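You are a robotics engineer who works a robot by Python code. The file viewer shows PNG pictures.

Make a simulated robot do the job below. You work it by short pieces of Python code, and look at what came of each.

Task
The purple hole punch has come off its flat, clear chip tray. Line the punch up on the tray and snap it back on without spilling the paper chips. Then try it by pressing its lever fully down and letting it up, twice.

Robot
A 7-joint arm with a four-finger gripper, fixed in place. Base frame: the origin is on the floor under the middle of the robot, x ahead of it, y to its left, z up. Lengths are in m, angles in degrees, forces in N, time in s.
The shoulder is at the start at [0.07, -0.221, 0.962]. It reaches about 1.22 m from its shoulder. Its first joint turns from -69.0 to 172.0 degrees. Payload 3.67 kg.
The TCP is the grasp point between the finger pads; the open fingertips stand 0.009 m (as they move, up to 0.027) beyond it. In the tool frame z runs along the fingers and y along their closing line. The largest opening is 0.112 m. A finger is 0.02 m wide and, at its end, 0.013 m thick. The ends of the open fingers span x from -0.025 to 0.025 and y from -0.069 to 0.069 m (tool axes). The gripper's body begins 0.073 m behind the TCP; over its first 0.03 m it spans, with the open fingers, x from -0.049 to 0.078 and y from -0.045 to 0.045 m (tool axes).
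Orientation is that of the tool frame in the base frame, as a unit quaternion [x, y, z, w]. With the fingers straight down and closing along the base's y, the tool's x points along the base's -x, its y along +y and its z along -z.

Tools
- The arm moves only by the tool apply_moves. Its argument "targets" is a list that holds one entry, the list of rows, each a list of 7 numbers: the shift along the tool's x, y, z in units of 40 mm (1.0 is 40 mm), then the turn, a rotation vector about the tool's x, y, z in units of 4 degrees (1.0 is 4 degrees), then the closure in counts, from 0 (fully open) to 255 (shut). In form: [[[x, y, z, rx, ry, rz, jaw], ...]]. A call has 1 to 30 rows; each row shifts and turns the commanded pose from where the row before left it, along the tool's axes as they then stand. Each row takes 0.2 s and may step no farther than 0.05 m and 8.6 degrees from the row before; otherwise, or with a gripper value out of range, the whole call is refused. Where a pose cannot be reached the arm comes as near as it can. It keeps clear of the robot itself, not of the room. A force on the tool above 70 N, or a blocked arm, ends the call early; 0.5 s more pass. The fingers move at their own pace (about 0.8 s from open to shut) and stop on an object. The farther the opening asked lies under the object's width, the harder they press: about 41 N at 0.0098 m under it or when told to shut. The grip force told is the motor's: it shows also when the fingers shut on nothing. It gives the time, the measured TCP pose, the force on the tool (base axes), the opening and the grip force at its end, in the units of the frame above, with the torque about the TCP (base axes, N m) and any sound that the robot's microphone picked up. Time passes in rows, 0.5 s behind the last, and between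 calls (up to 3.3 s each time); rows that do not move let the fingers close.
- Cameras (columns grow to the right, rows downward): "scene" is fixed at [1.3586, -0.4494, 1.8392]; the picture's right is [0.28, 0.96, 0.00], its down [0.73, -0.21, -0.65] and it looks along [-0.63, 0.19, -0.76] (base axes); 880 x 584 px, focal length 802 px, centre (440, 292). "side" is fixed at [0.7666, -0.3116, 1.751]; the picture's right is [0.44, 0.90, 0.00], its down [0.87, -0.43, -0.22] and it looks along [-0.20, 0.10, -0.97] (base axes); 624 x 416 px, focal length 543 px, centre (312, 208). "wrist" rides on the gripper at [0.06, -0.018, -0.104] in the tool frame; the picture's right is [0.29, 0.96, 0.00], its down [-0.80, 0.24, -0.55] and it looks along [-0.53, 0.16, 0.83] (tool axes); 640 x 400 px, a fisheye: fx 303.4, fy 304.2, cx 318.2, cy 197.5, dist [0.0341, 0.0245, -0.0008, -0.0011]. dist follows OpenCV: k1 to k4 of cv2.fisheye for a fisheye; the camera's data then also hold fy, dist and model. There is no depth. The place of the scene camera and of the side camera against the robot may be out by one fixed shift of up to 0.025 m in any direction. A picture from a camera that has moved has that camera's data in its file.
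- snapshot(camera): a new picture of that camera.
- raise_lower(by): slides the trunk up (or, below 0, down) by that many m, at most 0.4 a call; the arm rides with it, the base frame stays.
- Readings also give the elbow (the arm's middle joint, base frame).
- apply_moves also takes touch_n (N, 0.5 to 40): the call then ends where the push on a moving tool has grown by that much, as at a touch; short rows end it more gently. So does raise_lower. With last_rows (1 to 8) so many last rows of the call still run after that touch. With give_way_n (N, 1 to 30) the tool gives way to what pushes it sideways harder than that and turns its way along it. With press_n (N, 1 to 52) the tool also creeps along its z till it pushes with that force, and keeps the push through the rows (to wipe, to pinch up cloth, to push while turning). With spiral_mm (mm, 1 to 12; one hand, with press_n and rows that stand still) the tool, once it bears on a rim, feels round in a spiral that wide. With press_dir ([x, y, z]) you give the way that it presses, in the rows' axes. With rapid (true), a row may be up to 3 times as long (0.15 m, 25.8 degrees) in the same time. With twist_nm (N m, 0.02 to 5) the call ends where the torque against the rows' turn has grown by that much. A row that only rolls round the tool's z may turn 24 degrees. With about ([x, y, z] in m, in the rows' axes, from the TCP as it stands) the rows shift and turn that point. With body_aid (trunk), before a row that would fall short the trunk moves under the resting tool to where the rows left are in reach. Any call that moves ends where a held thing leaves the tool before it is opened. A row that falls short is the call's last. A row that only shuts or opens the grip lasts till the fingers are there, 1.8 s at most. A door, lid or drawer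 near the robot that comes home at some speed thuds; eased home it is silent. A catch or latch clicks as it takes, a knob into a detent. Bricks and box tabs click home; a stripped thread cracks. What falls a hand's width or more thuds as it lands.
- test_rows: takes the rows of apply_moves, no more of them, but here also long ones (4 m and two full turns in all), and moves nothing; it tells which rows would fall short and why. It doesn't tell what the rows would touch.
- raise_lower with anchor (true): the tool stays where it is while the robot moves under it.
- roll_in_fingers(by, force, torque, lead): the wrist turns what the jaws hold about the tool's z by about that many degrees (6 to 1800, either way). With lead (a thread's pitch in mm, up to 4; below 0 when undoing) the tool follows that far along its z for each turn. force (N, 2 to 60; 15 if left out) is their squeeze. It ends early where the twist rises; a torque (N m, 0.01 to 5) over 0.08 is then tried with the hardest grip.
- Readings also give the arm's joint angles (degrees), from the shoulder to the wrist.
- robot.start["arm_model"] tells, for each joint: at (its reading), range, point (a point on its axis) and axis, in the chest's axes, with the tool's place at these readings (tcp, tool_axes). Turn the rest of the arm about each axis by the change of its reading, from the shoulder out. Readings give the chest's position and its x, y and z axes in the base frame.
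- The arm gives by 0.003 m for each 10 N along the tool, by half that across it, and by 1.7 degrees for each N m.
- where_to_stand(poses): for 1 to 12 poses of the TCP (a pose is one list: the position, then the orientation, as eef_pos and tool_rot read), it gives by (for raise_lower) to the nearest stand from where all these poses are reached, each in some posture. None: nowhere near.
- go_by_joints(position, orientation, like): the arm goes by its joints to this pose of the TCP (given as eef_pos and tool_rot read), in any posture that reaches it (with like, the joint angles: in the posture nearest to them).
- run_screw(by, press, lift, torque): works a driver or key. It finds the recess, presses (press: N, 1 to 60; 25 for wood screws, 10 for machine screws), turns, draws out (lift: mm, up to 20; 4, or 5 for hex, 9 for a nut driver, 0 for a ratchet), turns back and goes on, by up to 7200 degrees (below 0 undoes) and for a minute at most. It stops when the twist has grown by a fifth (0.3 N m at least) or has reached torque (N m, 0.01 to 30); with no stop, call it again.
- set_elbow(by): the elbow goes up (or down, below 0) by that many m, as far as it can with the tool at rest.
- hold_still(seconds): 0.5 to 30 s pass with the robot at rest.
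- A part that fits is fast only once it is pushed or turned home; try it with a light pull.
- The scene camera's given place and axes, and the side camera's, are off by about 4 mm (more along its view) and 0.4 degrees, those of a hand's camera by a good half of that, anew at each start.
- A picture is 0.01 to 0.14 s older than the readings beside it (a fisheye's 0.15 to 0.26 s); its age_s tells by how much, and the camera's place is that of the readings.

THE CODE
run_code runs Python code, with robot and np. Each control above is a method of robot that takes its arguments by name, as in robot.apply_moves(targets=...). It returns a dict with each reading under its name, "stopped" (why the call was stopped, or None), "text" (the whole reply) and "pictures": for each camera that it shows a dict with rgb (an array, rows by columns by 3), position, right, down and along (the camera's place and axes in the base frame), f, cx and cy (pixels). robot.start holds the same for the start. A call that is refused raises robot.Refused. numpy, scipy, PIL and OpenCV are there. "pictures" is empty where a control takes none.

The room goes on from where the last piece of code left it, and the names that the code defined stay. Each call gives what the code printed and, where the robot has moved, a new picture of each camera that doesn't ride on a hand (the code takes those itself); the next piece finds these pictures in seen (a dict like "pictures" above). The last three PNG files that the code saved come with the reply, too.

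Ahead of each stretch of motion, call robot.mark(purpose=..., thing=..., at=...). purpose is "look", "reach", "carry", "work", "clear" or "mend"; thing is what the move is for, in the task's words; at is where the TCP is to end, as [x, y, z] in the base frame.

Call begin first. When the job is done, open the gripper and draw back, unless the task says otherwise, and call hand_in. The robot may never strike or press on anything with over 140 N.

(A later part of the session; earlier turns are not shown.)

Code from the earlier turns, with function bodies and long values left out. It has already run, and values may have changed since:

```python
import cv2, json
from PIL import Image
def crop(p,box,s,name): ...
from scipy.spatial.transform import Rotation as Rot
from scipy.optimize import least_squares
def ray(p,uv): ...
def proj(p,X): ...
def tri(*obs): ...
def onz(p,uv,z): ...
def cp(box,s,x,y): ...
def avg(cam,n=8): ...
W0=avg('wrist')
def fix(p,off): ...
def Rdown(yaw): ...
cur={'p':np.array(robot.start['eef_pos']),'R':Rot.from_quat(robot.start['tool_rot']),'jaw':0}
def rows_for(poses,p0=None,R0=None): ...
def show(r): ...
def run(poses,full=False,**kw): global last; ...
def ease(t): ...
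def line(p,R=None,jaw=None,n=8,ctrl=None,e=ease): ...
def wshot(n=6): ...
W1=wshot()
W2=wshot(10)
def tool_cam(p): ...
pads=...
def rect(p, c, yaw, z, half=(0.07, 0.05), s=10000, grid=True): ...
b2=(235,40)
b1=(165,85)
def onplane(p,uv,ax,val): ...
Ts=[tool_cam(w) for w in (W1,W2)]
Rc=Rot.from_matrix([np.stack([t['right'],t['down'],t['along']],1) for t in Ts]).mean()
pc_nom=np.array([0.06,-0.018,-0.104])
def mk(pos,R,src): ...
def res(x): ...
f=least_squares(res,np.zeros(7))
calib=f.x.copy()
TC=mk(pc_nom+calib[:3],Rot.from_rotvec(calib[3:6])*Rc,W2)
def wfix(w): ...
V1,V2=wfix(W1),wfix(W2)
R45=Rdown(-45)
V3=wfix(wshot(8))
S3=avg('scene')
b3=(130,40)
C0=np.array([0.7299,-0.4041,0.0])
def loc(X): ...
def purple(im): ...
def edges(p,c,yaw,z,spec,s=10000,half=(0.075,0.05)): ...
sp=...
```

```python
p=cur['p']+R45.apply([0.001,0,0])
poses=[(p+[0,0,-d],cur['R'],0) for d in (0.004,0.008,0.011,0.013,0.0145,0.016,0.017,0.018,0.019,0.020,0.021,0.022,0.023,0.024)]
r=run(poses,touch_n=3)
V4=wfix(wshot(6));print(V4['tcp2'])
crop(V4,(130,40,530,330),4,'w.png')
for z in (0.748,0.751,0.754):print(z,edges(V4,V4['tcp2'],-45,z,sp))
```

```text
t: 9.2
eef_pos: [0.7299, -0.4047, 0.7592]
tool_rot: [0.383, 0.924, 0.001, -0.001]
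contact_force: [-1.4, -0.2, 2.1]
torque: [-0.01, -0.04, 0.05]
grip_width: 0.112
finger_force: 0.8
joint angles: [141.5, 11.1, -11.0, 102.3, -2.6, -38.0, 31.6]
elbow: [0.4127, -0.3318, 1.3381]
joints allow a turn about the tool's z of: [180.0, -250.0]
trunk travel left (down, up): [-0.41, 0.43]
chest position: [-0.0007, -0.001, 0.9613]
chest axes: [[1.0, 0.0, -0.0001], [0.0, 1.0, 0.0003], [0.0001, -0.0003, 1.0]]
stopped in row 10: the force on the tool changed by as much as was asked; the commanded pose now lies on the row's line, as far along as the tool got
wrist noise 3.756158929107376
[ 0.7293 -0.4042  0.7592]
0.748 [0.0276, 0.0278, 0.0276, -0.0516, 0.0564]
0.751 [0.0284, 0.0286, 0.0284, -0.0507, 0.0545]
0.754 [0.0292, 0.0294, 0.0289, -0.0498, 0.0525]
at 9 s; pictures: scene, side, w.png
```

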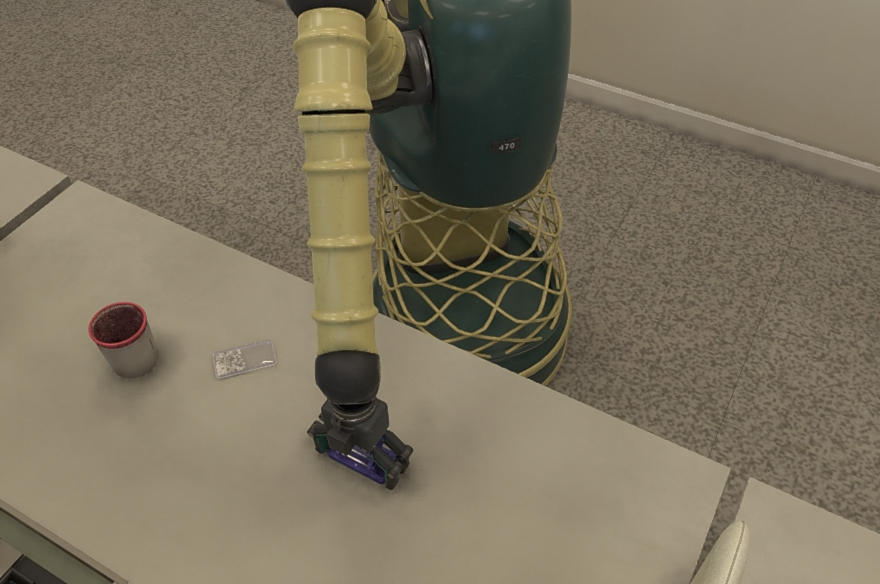

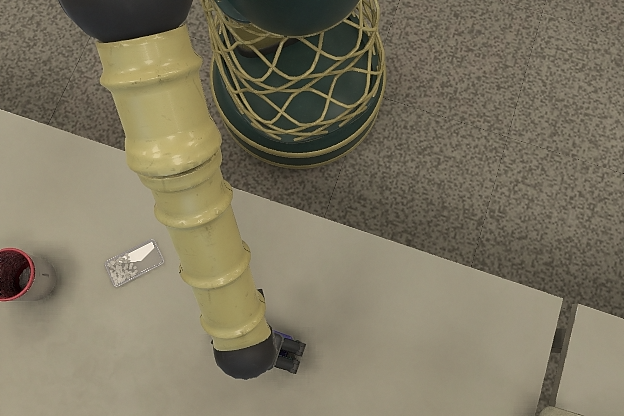

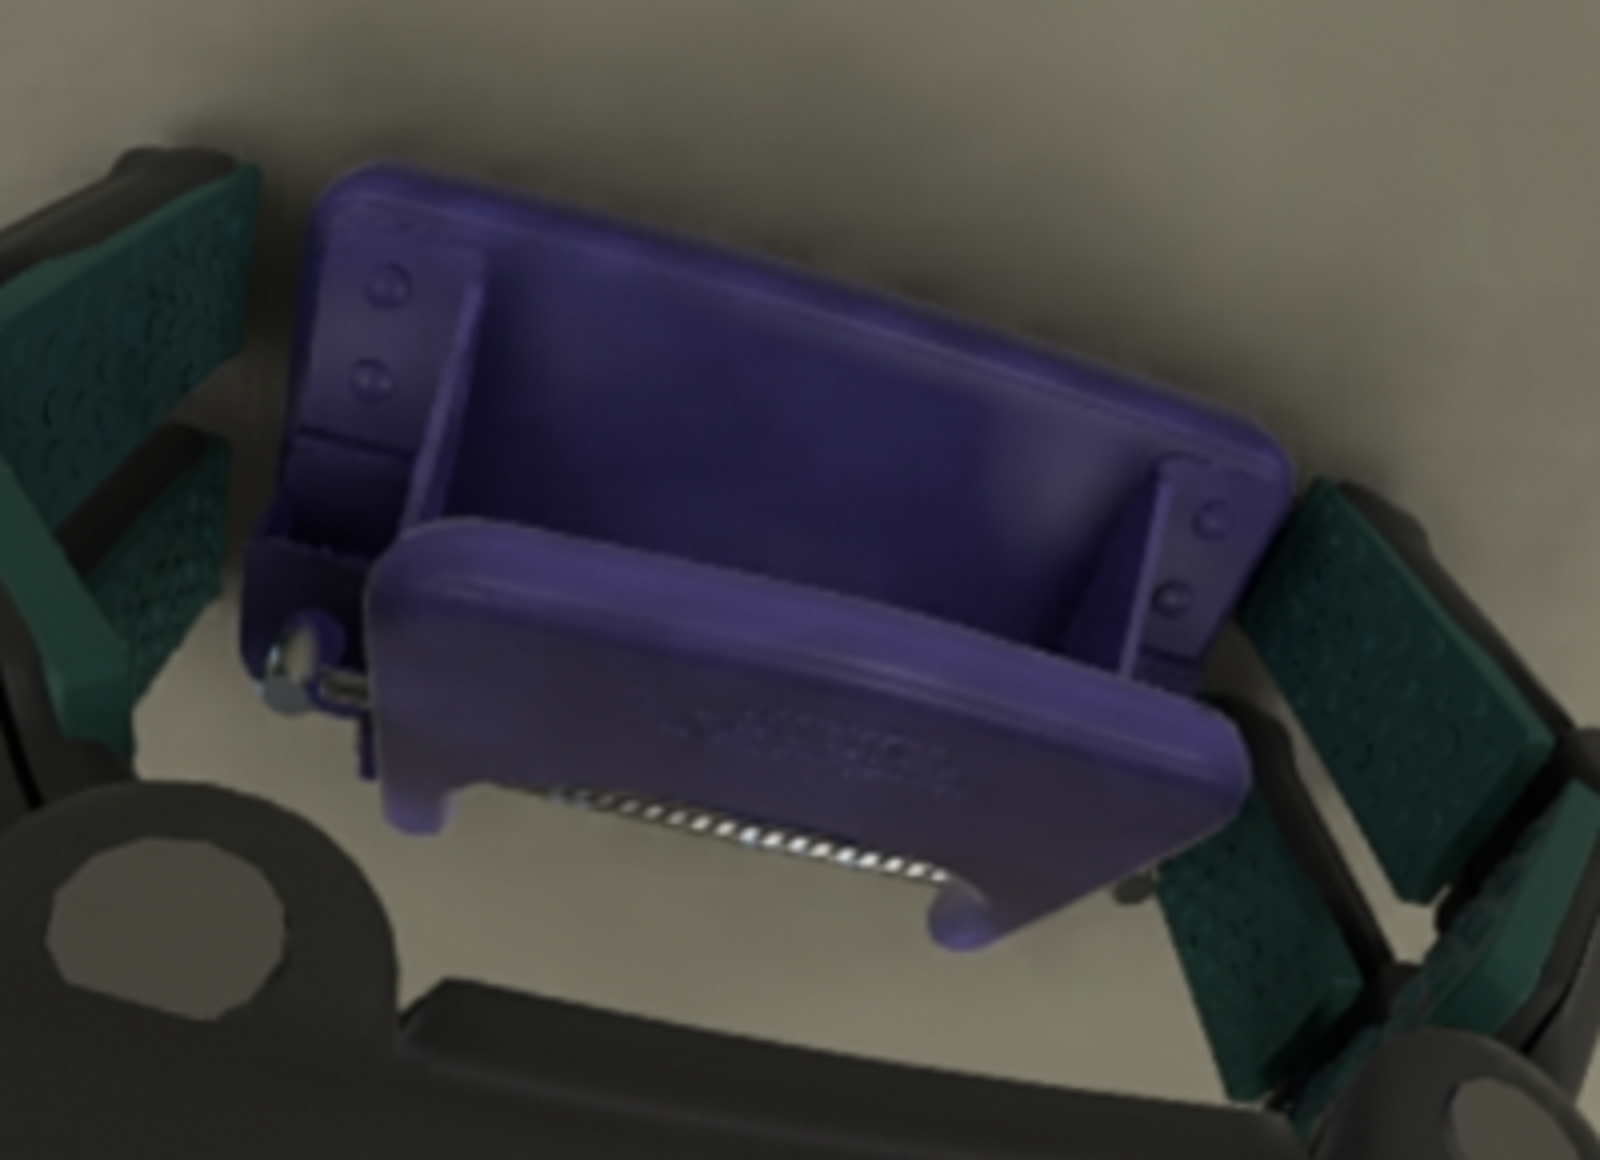

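```python
cur['p']=np.array([0.7293,-0.4042,0.7587])
p=cur['p']+R45.apply([0.0005,0.0006,0])
poses=[(p+[0,0,0.004],cur['R'],0),(p+[0,0,0.0064],cur['R'],8),(p+[0,0,0.0064],cur['R'],18),(p+[0,0,0.0064],cur['R'],28),(p+[0,0,0.0064],cur['R'],40),(p+[0,0,0.0064],cur['R'],58),(p+[0,0,0.0064],cur['R'],58),(p+[0,0,0.0064],cur['R'],58)]
r=run(poses,full=True)
V5=wfix(wshot(8));print(V5['tcp2'])
crop(V5,(130,40,530,330),4,'w.png')
for z in (0.75,0.754):print(z,edges(V5,V5['tcp2'],-45,z,sp))
S3=avg('scene');a=crop(S3,(295,385,435,510),8,'a.png')
```

```text
t: 11.3
eef_pos: [0.7293, -0.4032, 0.766]
tool_rot: [0.383, 0.924, 0.002, -0.002]
contact_force: [-1.2, 0.7, 1.3]
mean force: [-0.04, 0.23, 1.04]
torque: [0.05, -0.07, 0.05]
grip_width: 0.101
finger_force: 40.2
joint angles: [142.0, 11.1, -11.0, 102.3, -2.6, -38.5, 31.5]
elbow: [0.4102, -0.3309, 1.3385]
joints allow a turn about the tool's z of: [180.0, -250.0]
trunk travel left (down, up): [-0.41, 0.43]
chest position: [-0.0007, -0.0011, 0.9613]
chest axes: [[1.0, 0.0, -0.0001], [0.0, 1.0, 0.0004], [0.0001, -0.0004, 1.0]]
wrist noise 4.198036884550964
[ 0.73   -0.4052  0.7669]
0.75 [0.0276, 0.0268, 0.0271, -0.0524, 0.0546]
0.754 [0.0286, 0.0281, 0.0282, -0.0512, 0.0521]
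scene noise 0.7143527394330795
at 11 s; pictures: scene, side, w.png, a.png
```

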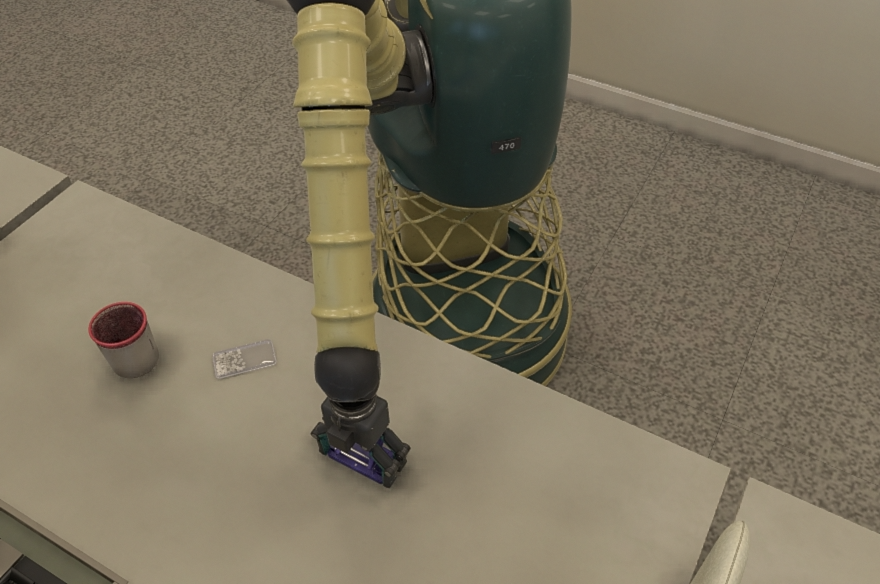

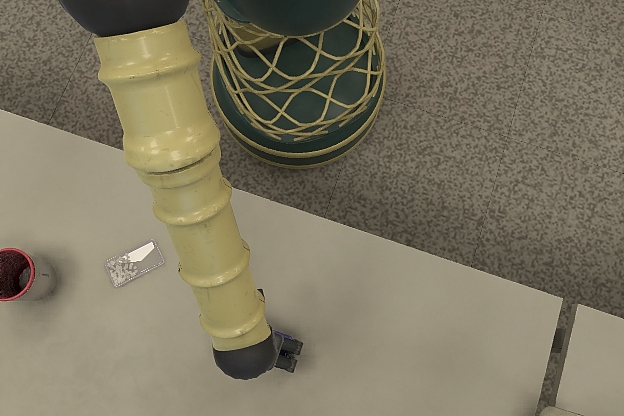

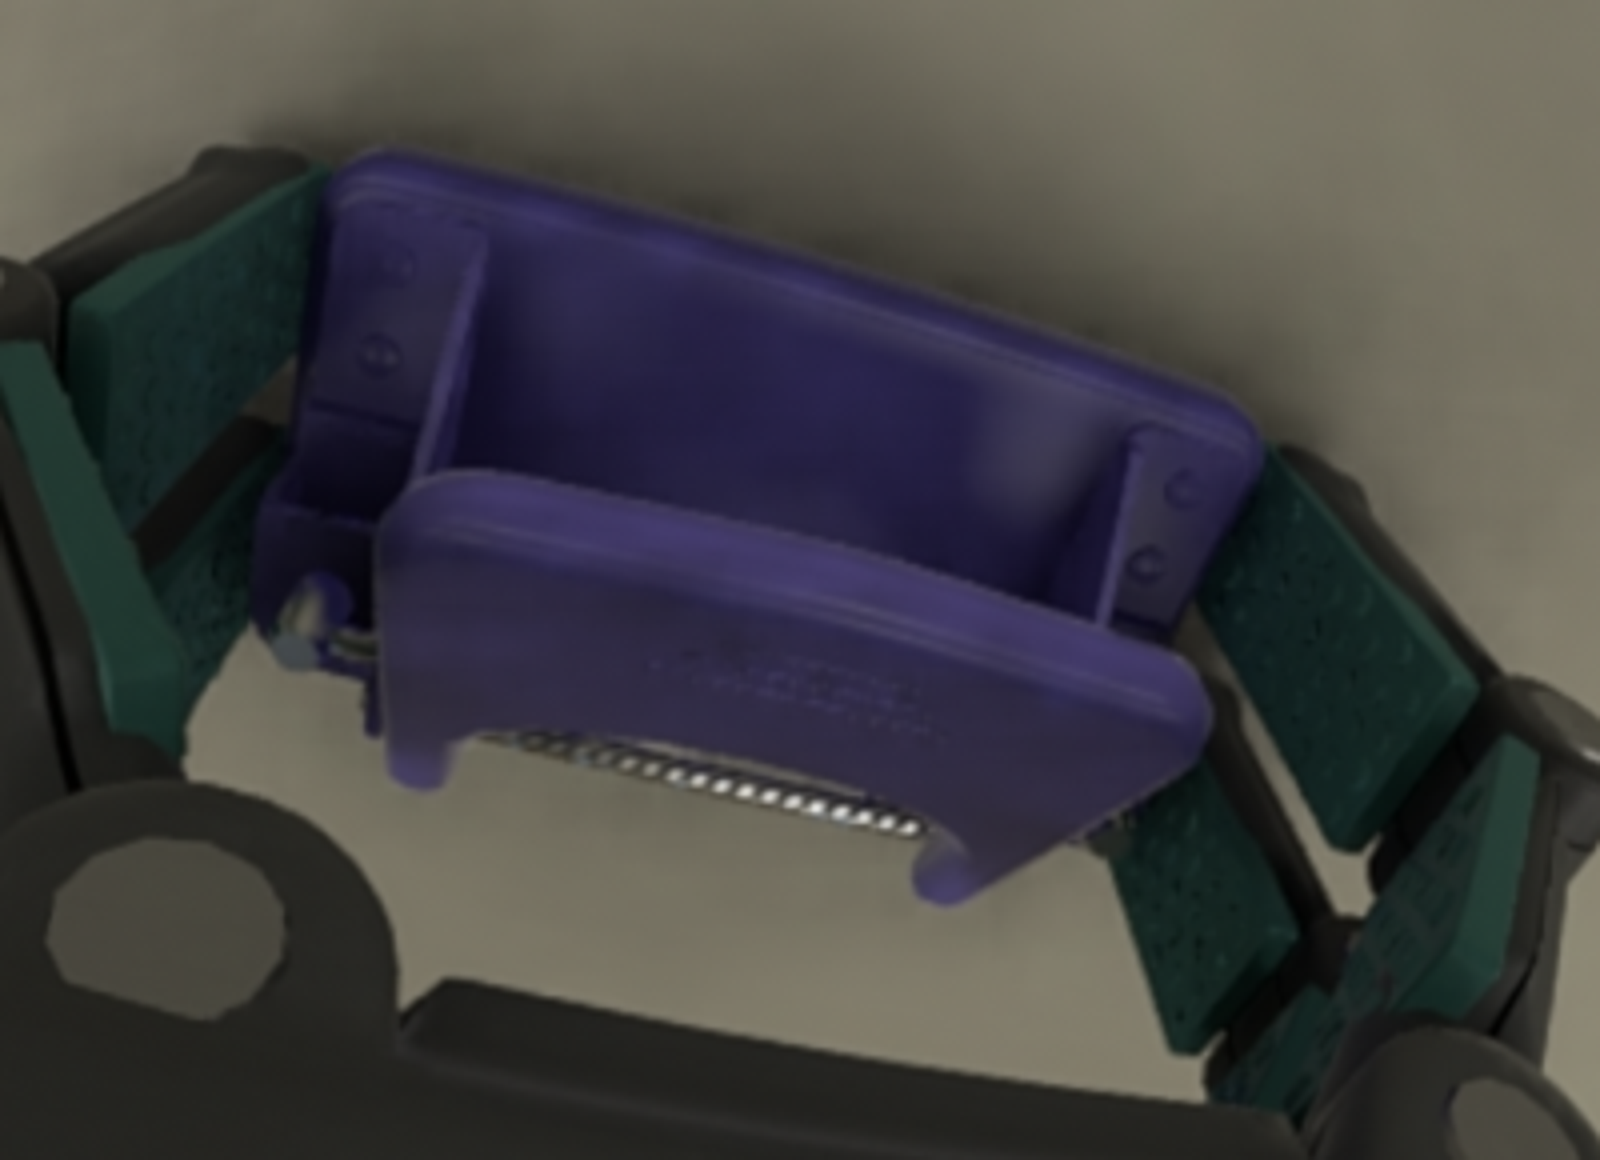

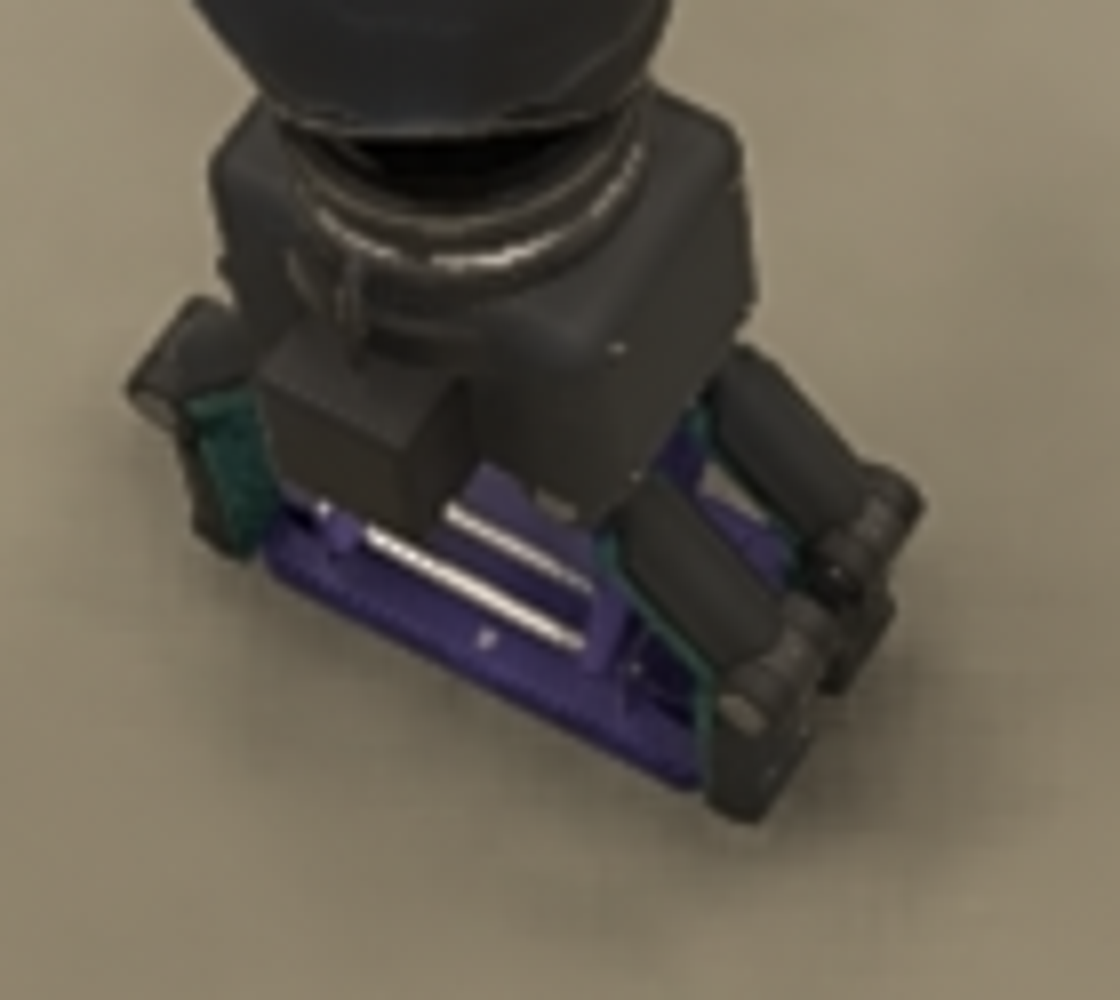

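```python
robot.mark(purpose='carry',thing='purple hole punch',at=[0.496,-0.555,0.772])
p0=cur['p'].copy()
poses=line([0.535,-0.5535,0.835],Rdown(1.5),n=16,ctrl=[p0+[0,0,0.05],p0+[0,0,0.10],[0.62,-0.54,0.85]])
poses+=[poses[-1]]*2
r=run(poses,full=True)
V6=wfix(wshot(10));print(V6['tcp2'])
crop(V6,(130,0,530,290),4,'w.png')
Image.fromarray(rect(V6,(0.496,-0.5546),1.5,0.754,half=(0.075,0.05))).save('r.png')
S3=avg('scene');a=crop(S3,(165,290,305,415),8,'a.png')
```

```text
t: 15.0
eef_pos: [0.5338, -0.5536, 0.836]
tool_rot: [-0.013, 1.0, -0.001, -0.003]
contact_force: [0.2, -0.9, -1.3]
mean force: [-0.3, -0.13, -1.23]
torque: [0.0, 0.0, 0.01]
grip_width: 0.101
finger_force: 40.1
joint angles: [167.6, 28.1, -24.9, 118.1, -29.8, -41.8, -10.5]
elbow: [0.2002, -0.4801, 1.3951]
joints allow a turn about the tool's z of: [260.0, -160.0]
trunk travel left (down, up): [-0.41, 0.43]
chest position: [-0.0005, -0.0011, 0.9618]
chest axes: [[1.0, 0.0, -0.0004], [0.0, 1.0, 0.0004], [0.0004, -0.0004, 1.0]]
wrist noise 2.939458327271723
[ 0.5331 -0.553   0.8358]
scene noise 0.7146484547170339
at 15 s; pictures: scene, side, w.png, r.png, a.png
```

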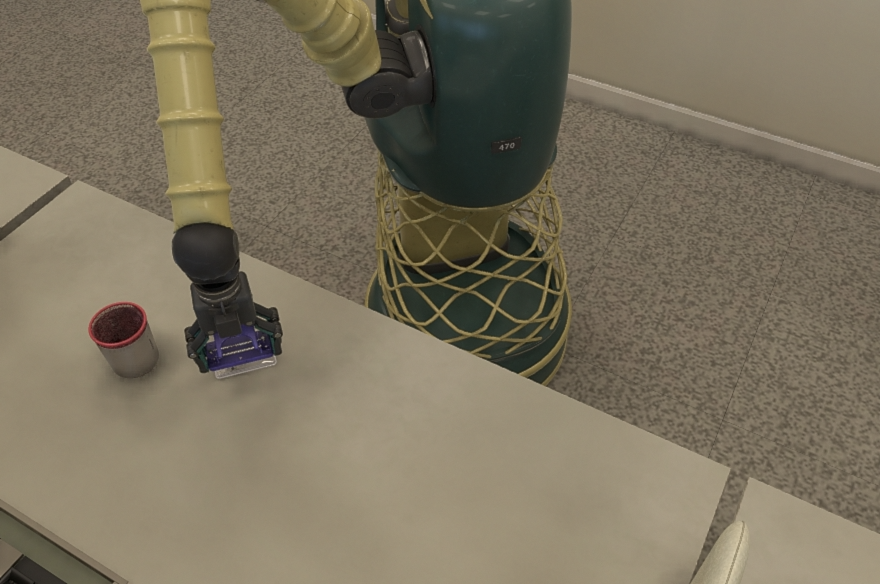

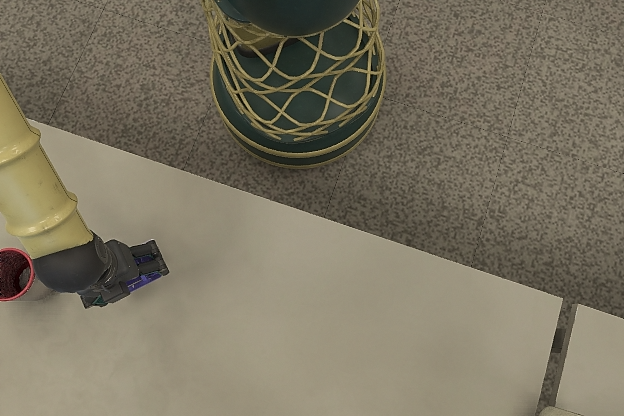

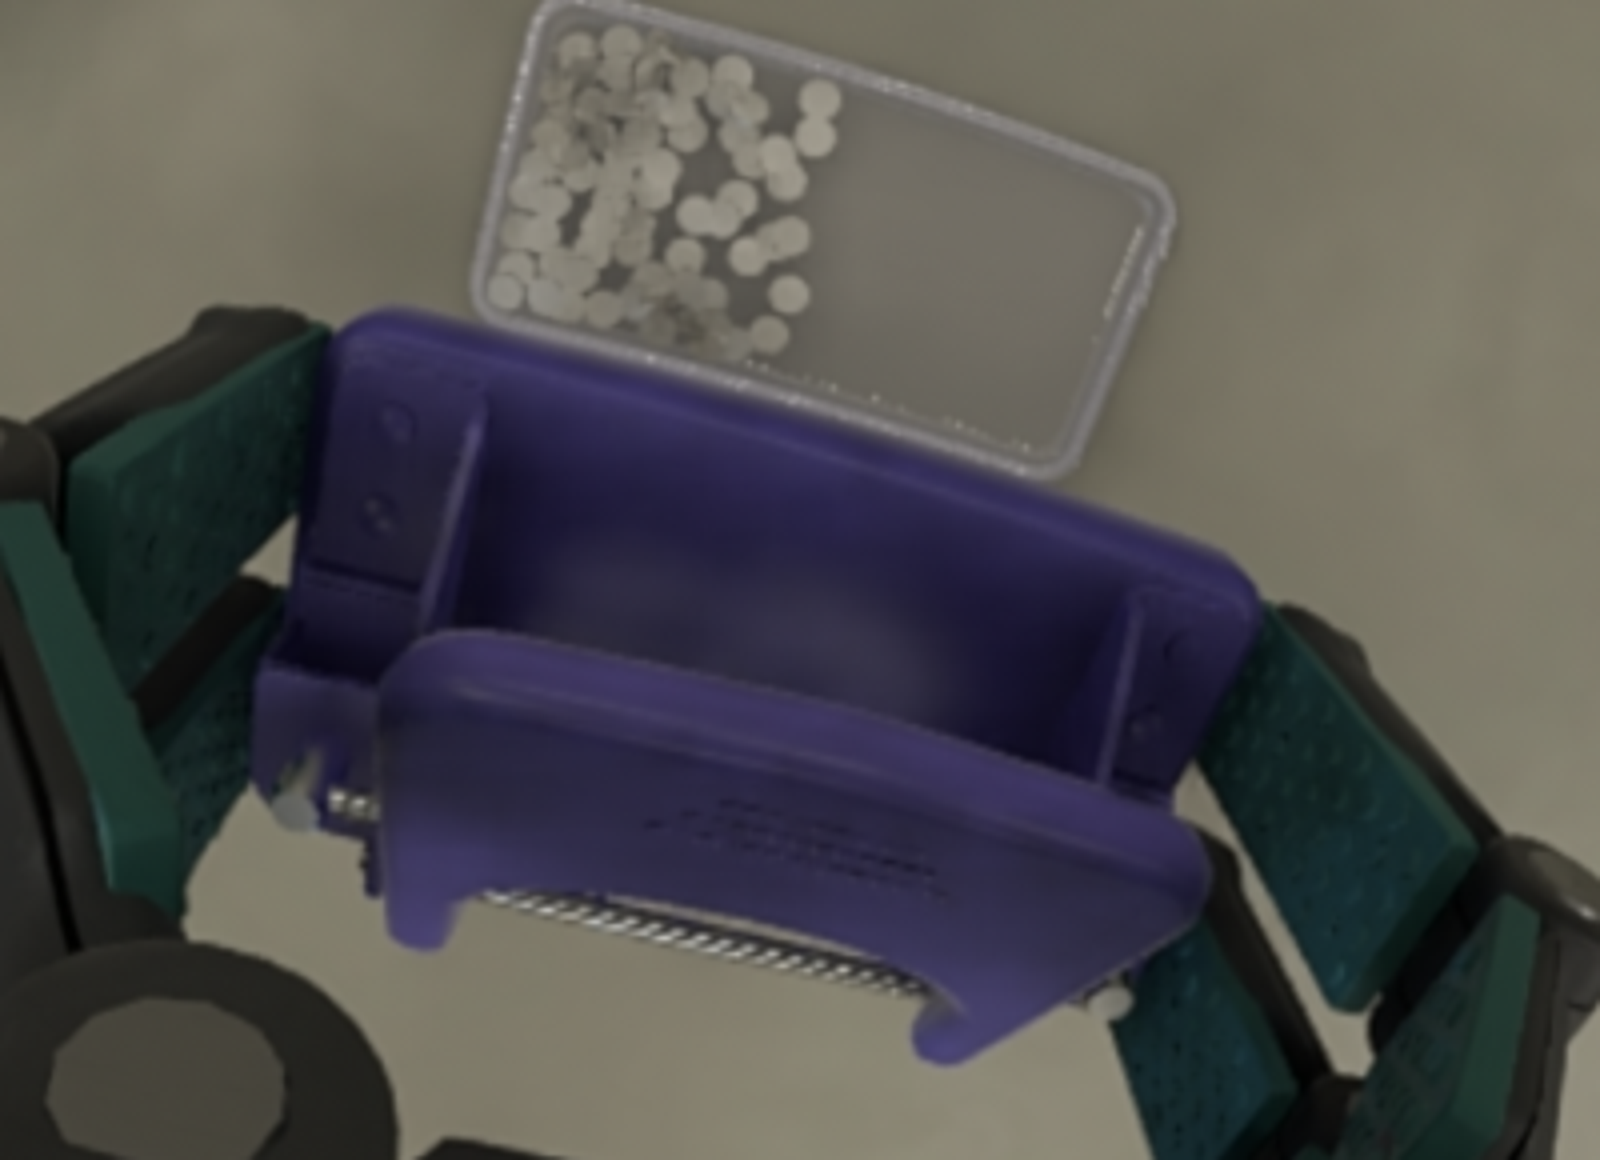

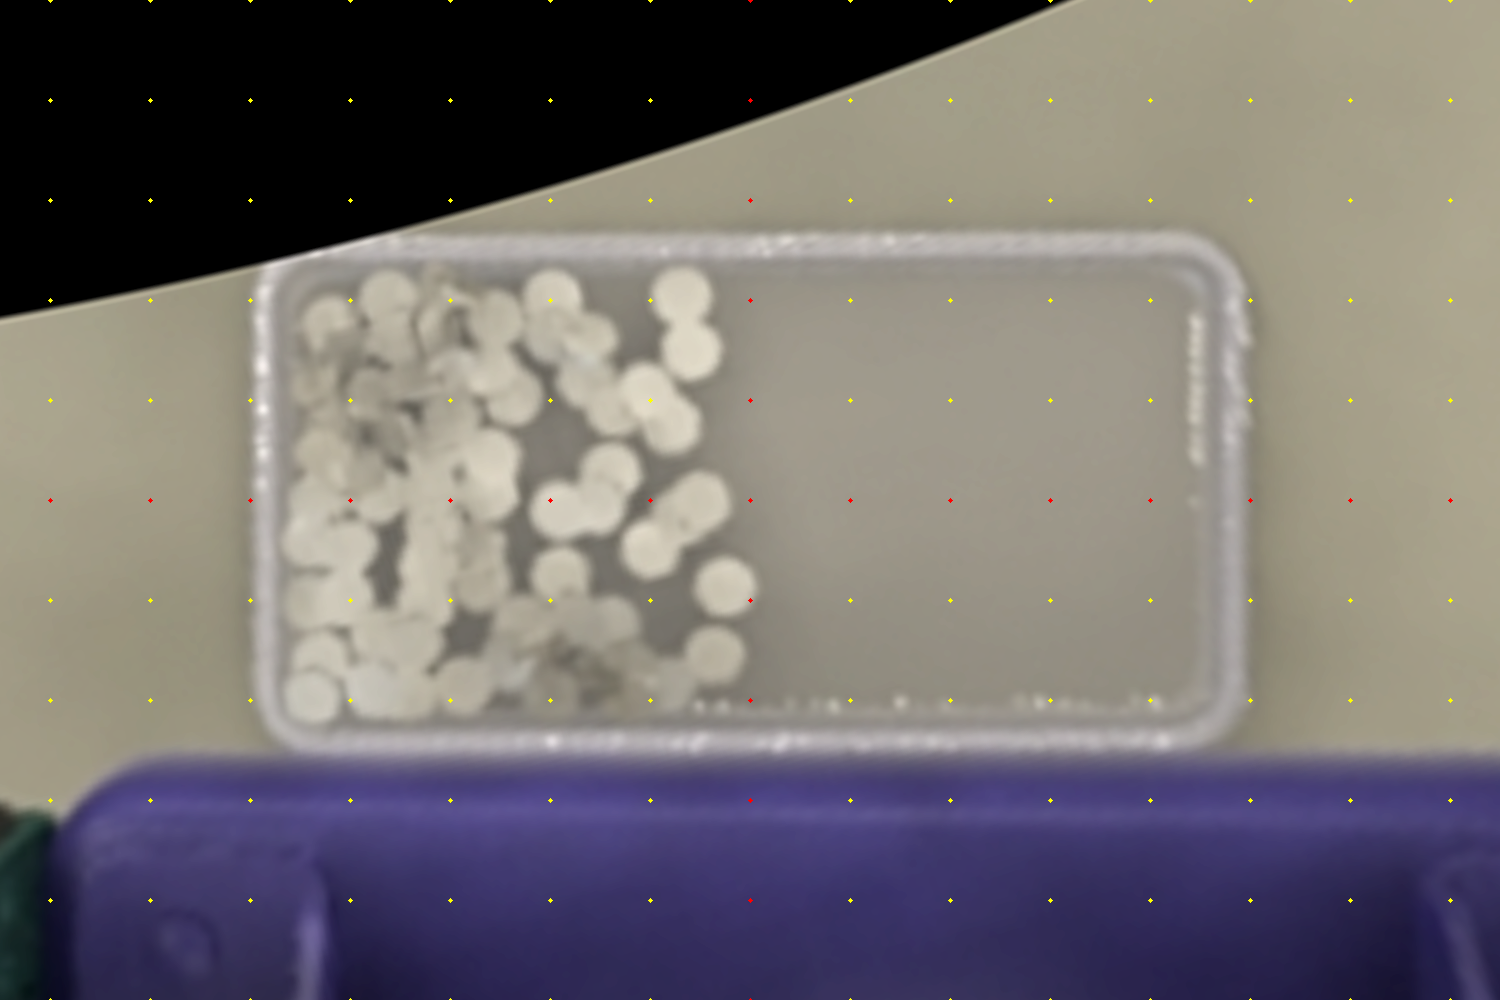

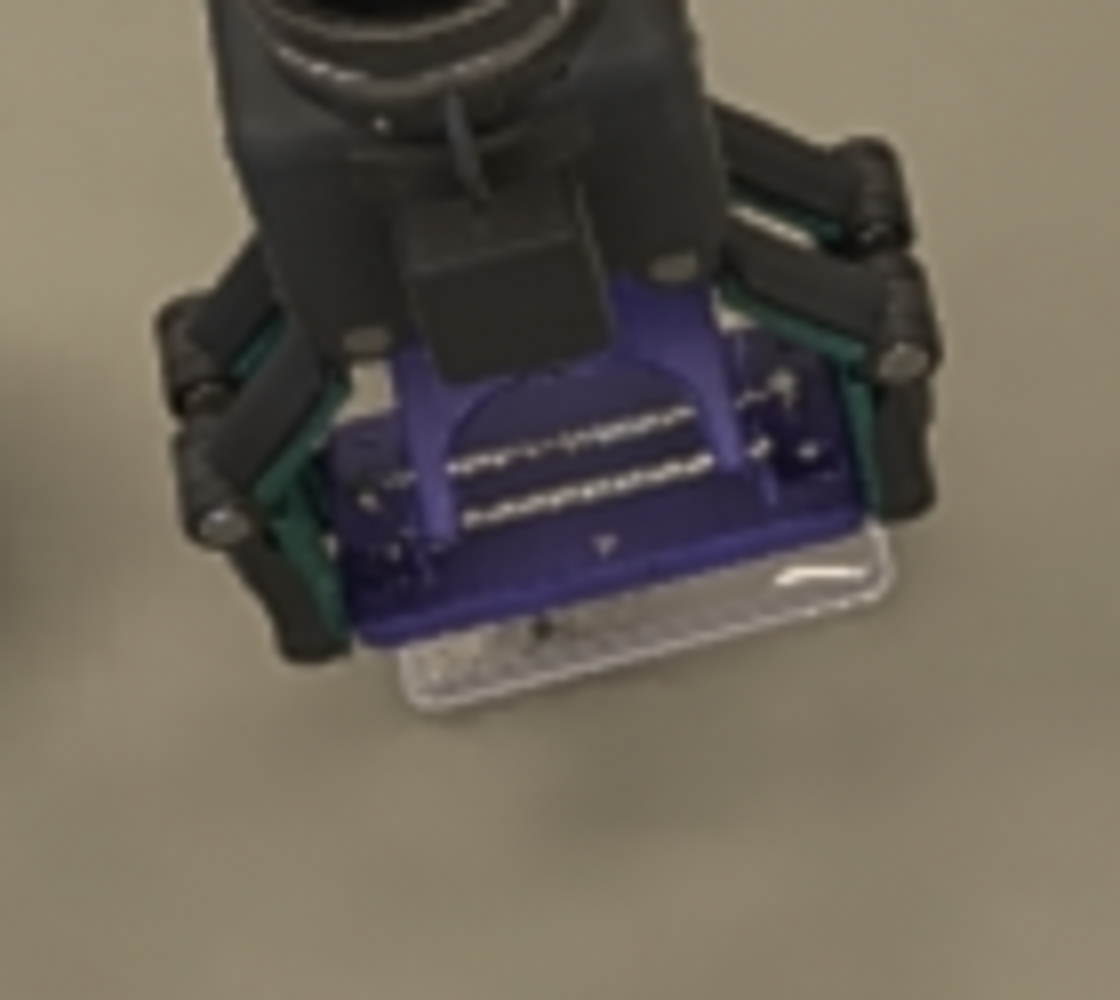

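```python
def prof(p,c,R,z,ax,at,lo,hi,wd=0.004,fn=purple):
    ex,ey=R.apply([1,0,0]),R.apply([0,1,0]);t=np.arange(lo,hi,0.0001);a=at+np.linspace(-wd,wd,21)
    A,T_=np.meshgrid(a,t)
    X=np.array([c[0],c[1],z])+(T_[...,None]*ex+A[...,None]*ey if ax=='x' else A[...,None]*ex+T_[...,None]*ey)
    m=proj(p,X.reshape(-1,3)).reshape(*A.shape,2).astype(np.float32)
    im=cv2.remap(p['rgb'].astype(np.float32),m[...,0],m[...,1],cv2.INTER_CUBIC)
    return t,fn(im).mean(1)
from scipy.ndimage import gaussian_filter1d as gf
blue=lambda im:im[...,2]
def rim(p,c,R,z,ax,at,mid,hw=0.003):
    t,g=prof(p,c,R,z,ax,at,mid-hw,mid+hw,fn=blue);d=gf(g,2,order=1)
    return round(t[d.argmax()]*1000,1),round(t[d.argmin()]*1000,1)
CT=(0.496,-0.5546);RT=Rdown(1.5)
for z in (0.754,0.757):
    print(z)
    print(' rear',[rim(V6,CT,RT,z,'x',a,0.0257) for a in (-0.024,-0.012,0,0.012,0.024,0.036)])
    print(' front',[rim(V6,CT,RT,z,'x',a,-0.0236,0.0025) for a in (-0.036,-0.024,-0.012,0,0.012,0.024,0.036)])
    print(' left',[rim(V6,CT,RT,z,'y',a,-0.049,0.0025) for a in (-0.014,-0.005,0.005,0.014)])
    print(' right',[rim(V6,CT,RT,z,'y',a,0.048,0.0025) for a in (-0.014,-0.005,0.005,0.014)])
def inhand(v,zb=0.016,zs=0.011):
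    t_=dict(TC);t_['rgb']=v['rgb'];I=Rot.identity();o=[]
    for a in (-0.038,-0.02,0,0.02,0.038):
        t,g=prof(t_,(0,0),I,zb,'x',a,0.024,0.031,fn=lambda im:im[...,1]);d=gf(g,2,order=1);o.append(round(float(t[d.argmax()])*1000,1))
    for lo,hi,s in ((-0.056,-0.047,1),(0.047,0.056,-1)):
        t,g=prof(t_,(0,0),I,zs,'y',0.014,lo,hi);d=gf(g,2,order=1)*s;o.append(round(float(t[d.argmax()])*1000,1))
    return o
print(inhand(V5),inhand(V6))
for v in (V5,V6):print((v['R2']*Rot.from_quat([0,1,0,0]).inv()).as_euler('zyx',degrees=True))
for n,uv in [('rivL1',(396,266)),('rivL2',(379,356)),('rivR1',(1184,487)),('rivR2',(1146,566)),('ribL',(477,245)),('ribR',(1132,440))]:
    print(n,onz(TC,cp(b3,4,*uv),0.0055))
```

```text
0.754
 rear [(np.float64(24.1), np.float64(26.5)), (np.float64(24.3), np.float64(26.6)), (np.float64(24.3), np.float64(26.6)), (np.float64(24.4), np.float64(26.7)), (np.float64(24.5), np.float64(26.8)), (np.float64(24.5), np.float64(26.8))]
 front [(np.float64(-21.7), np.float64(-23.2)), (np.float64(-25.2), np.float64(-23.2)), (np.float64(-25.2), np.float64(-23.0)), (np.float64(-25.1), np.float64(-23.2)), (np.float64(-25.0), np.float64(-23.1)), (np.float64(-24.9), np.float64(-23.1)), (np.float64(-24.8), np.float64(-23.0))]
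 left [(np.float64(-49.5), np.float64(-47.5)), (np.float64(-49.5), np.float64(-47.6)), (np.float64(-49.5), np.float64(-48.0)), (np.float64(-49.5), np.float64(-48.0))]
 right [(np.float64(47.3), np.float64(49.4)), (np.float64(47.3), np.float64(49.4)), (np.float64(47.3), np.float64(49.5)), (np.float64(47.4), np.float64(49.6))]
0.757
 rear [(np.float64(24.0), np.float64(26.4)), (np.float64(24.2), np.float64(26.5)), (np.float64(24.3), np.float64(26.5)), (np.float64(24.3), np.float64(26.6)), (np.float64(24.4), np.float64(26.7)), (np.float64(24.5), np.float64(26.7))]
 front [(np.float64(-24.6), np.float64(-22.4)), (np.float64(-24.4), np.float64(-22.4)), (np.float64(-24.5), np.float64(-22.3)), (np.float64(-24.3), np.float64(-22.4)), (np.float64(-24.3), np.float64(-22.4)), (np.float64(-24.1), np.float64(-22.4)), (np.float64(-24.1), np.float64(-22.3))]
 left [(np.float64(-49.0), np.float64(-47.0)), (np.float64(-49.0), np.float64(-47.1)), (np.float64(-48.9), np.float64(-47.3)), (np.float64(-49.0), np.float64(-47.5))]
 right [(np.float64(46.3), np.float64(48.4)), (np.float64(46.3), np.float64(48.3)), (np.float64(46.2), np.float64(48.4)), (np.float64(46.3), np.float64(48.5))]
[27.6, 27.6, 27.6, 27.6, 27.6, -50.7, 50.8] [28.1, 28.3, 28.5, 28.6, 28.3, -50.6, 50.9]
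[-45.0518  -0.0192   0.1892]
[ 1.3378  0.2871 -0.0904]
rivL1 [ 0.0194 -0.0408  0.0055]
rivL2 [ 0.01   -0.0409  0.0055]
rivR1 [0.02   0.0402 0.0055]
rivR2 [0.0102 0.0405 0.0055]
ribL [ 0.0233 -0.0336  0.0055]
ribR [0.023  0.0325 0.0055]
at 15 s; pictures: none, as the robot has not moved
```

```python
tgt=cur['p']+[-0.0378+0.007,-0.0016,0];tgt[2]=0.788
poses=line(tgt,Rdown(1.85),n=6);poses+=[poses[-1]]
r=run(poses)
V7=wfix(wshot(10));print(V7['tcp2'],(V7['R2']*Rot.from_quat([0,1,0,0]).inv()).as_euler('zyx',degrees=True))
crop(V7,(170,20,490,200),5,'w.png')
RT=Rdown(1.8);CT=(0.495,-0.5548)
Image.fromarray(rect(V7,CT,1.8,0.756,half=(0.075,0.05))).save('r.png')
S3=avg('scene');a=crop(S3,(170,290,310,400),8,'a.png')
def rim(p,c,R,z,ax,at,mid,hw=0.003,wd=0.004):
    t,g=prof(p,c,R,z,ax,at,mid-hw,mid+hw,wd=wd,fn=blue);d=gf(g,2,order=1)
    return round(float(t[d.argmax()])*1000,1),round(float(t[d.argmin()])*1000,1)
for z in (0.752,0.755,0.758):
  for v in (V6,V7):
    print(z,' rear',[rim(v,CT,RT,z,'x',a,0.0245) for a in (-0.024,0,0.024,0.036)],' left',rim(v,CT,RT,z,'y',0.0178,-0.0485,0.0028,0.0008),' right',rim(v,CT,RT,z,'y',0.0178,0.0485,0.0028,0.0008))
print(inhand(V7))
```

```text
{'stopped': None, 't': 16.8, 'eef_pos': [0.5045, -0.5554, 0.7877], 'contact_force': [0.4, 0.1, -1.3], 'torque': [-0.02, 0.0, 0.0], 'grip_width': 0.101, 'finger_force': 40.1}
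 euler [ 1.9479  0.1146 -0.0019]
wrist noise 3.0468023207674966
[ 0.5042 -0.5563  0.7886] [1.9158 0.0521 0.0268]
scene noise 0.7144377904471411
0.752  rear [(23.2, 25.7), (23.3, 25.6), (23.4, 25.7), (23.4, 25.7)]  left (-49.7, -48.2)  right (48.5, 50.2)
0.752  rear [(24.1, 26.0), (22.2, 26.0), (22.1, 26.0), (22.1, 25.9)]  left (-51.0, -49.0)  right (47.3, 49.4)
0.755  rear [(23.2, 25.6), (23.3, 25.5), (23.3, 25.6), (23.3, 25.6)]  left (-49.1, -47.7)  right (47.4, 49.1)
0.755  rear [(24.6, 26.5), (22.7, 26.5), (22.7, 26.5), (22.7, 26.4)]  left (-50.5, -48.3)  right (46.1, 47.9)
0.758  rear [(23.1, 25.5), (23.2, 25.4), (23.3, 25.5), (23.3, 25.5)]  left (-48.6, -47.2)  right (46.4, 48.1)
0.758  rear [(25.2, 27.0), (23.3, 26.9), (23.3, 27.0), (25.1, 26.9)]  left (-49.8, -47.7)  right (50.5, 46.4)
[27.5, 27.6, 27.7, 27.8, 28.2, -50.7, 50.9]
at 17 s; pictures: scene, side, w.png, r.png, a.png
```

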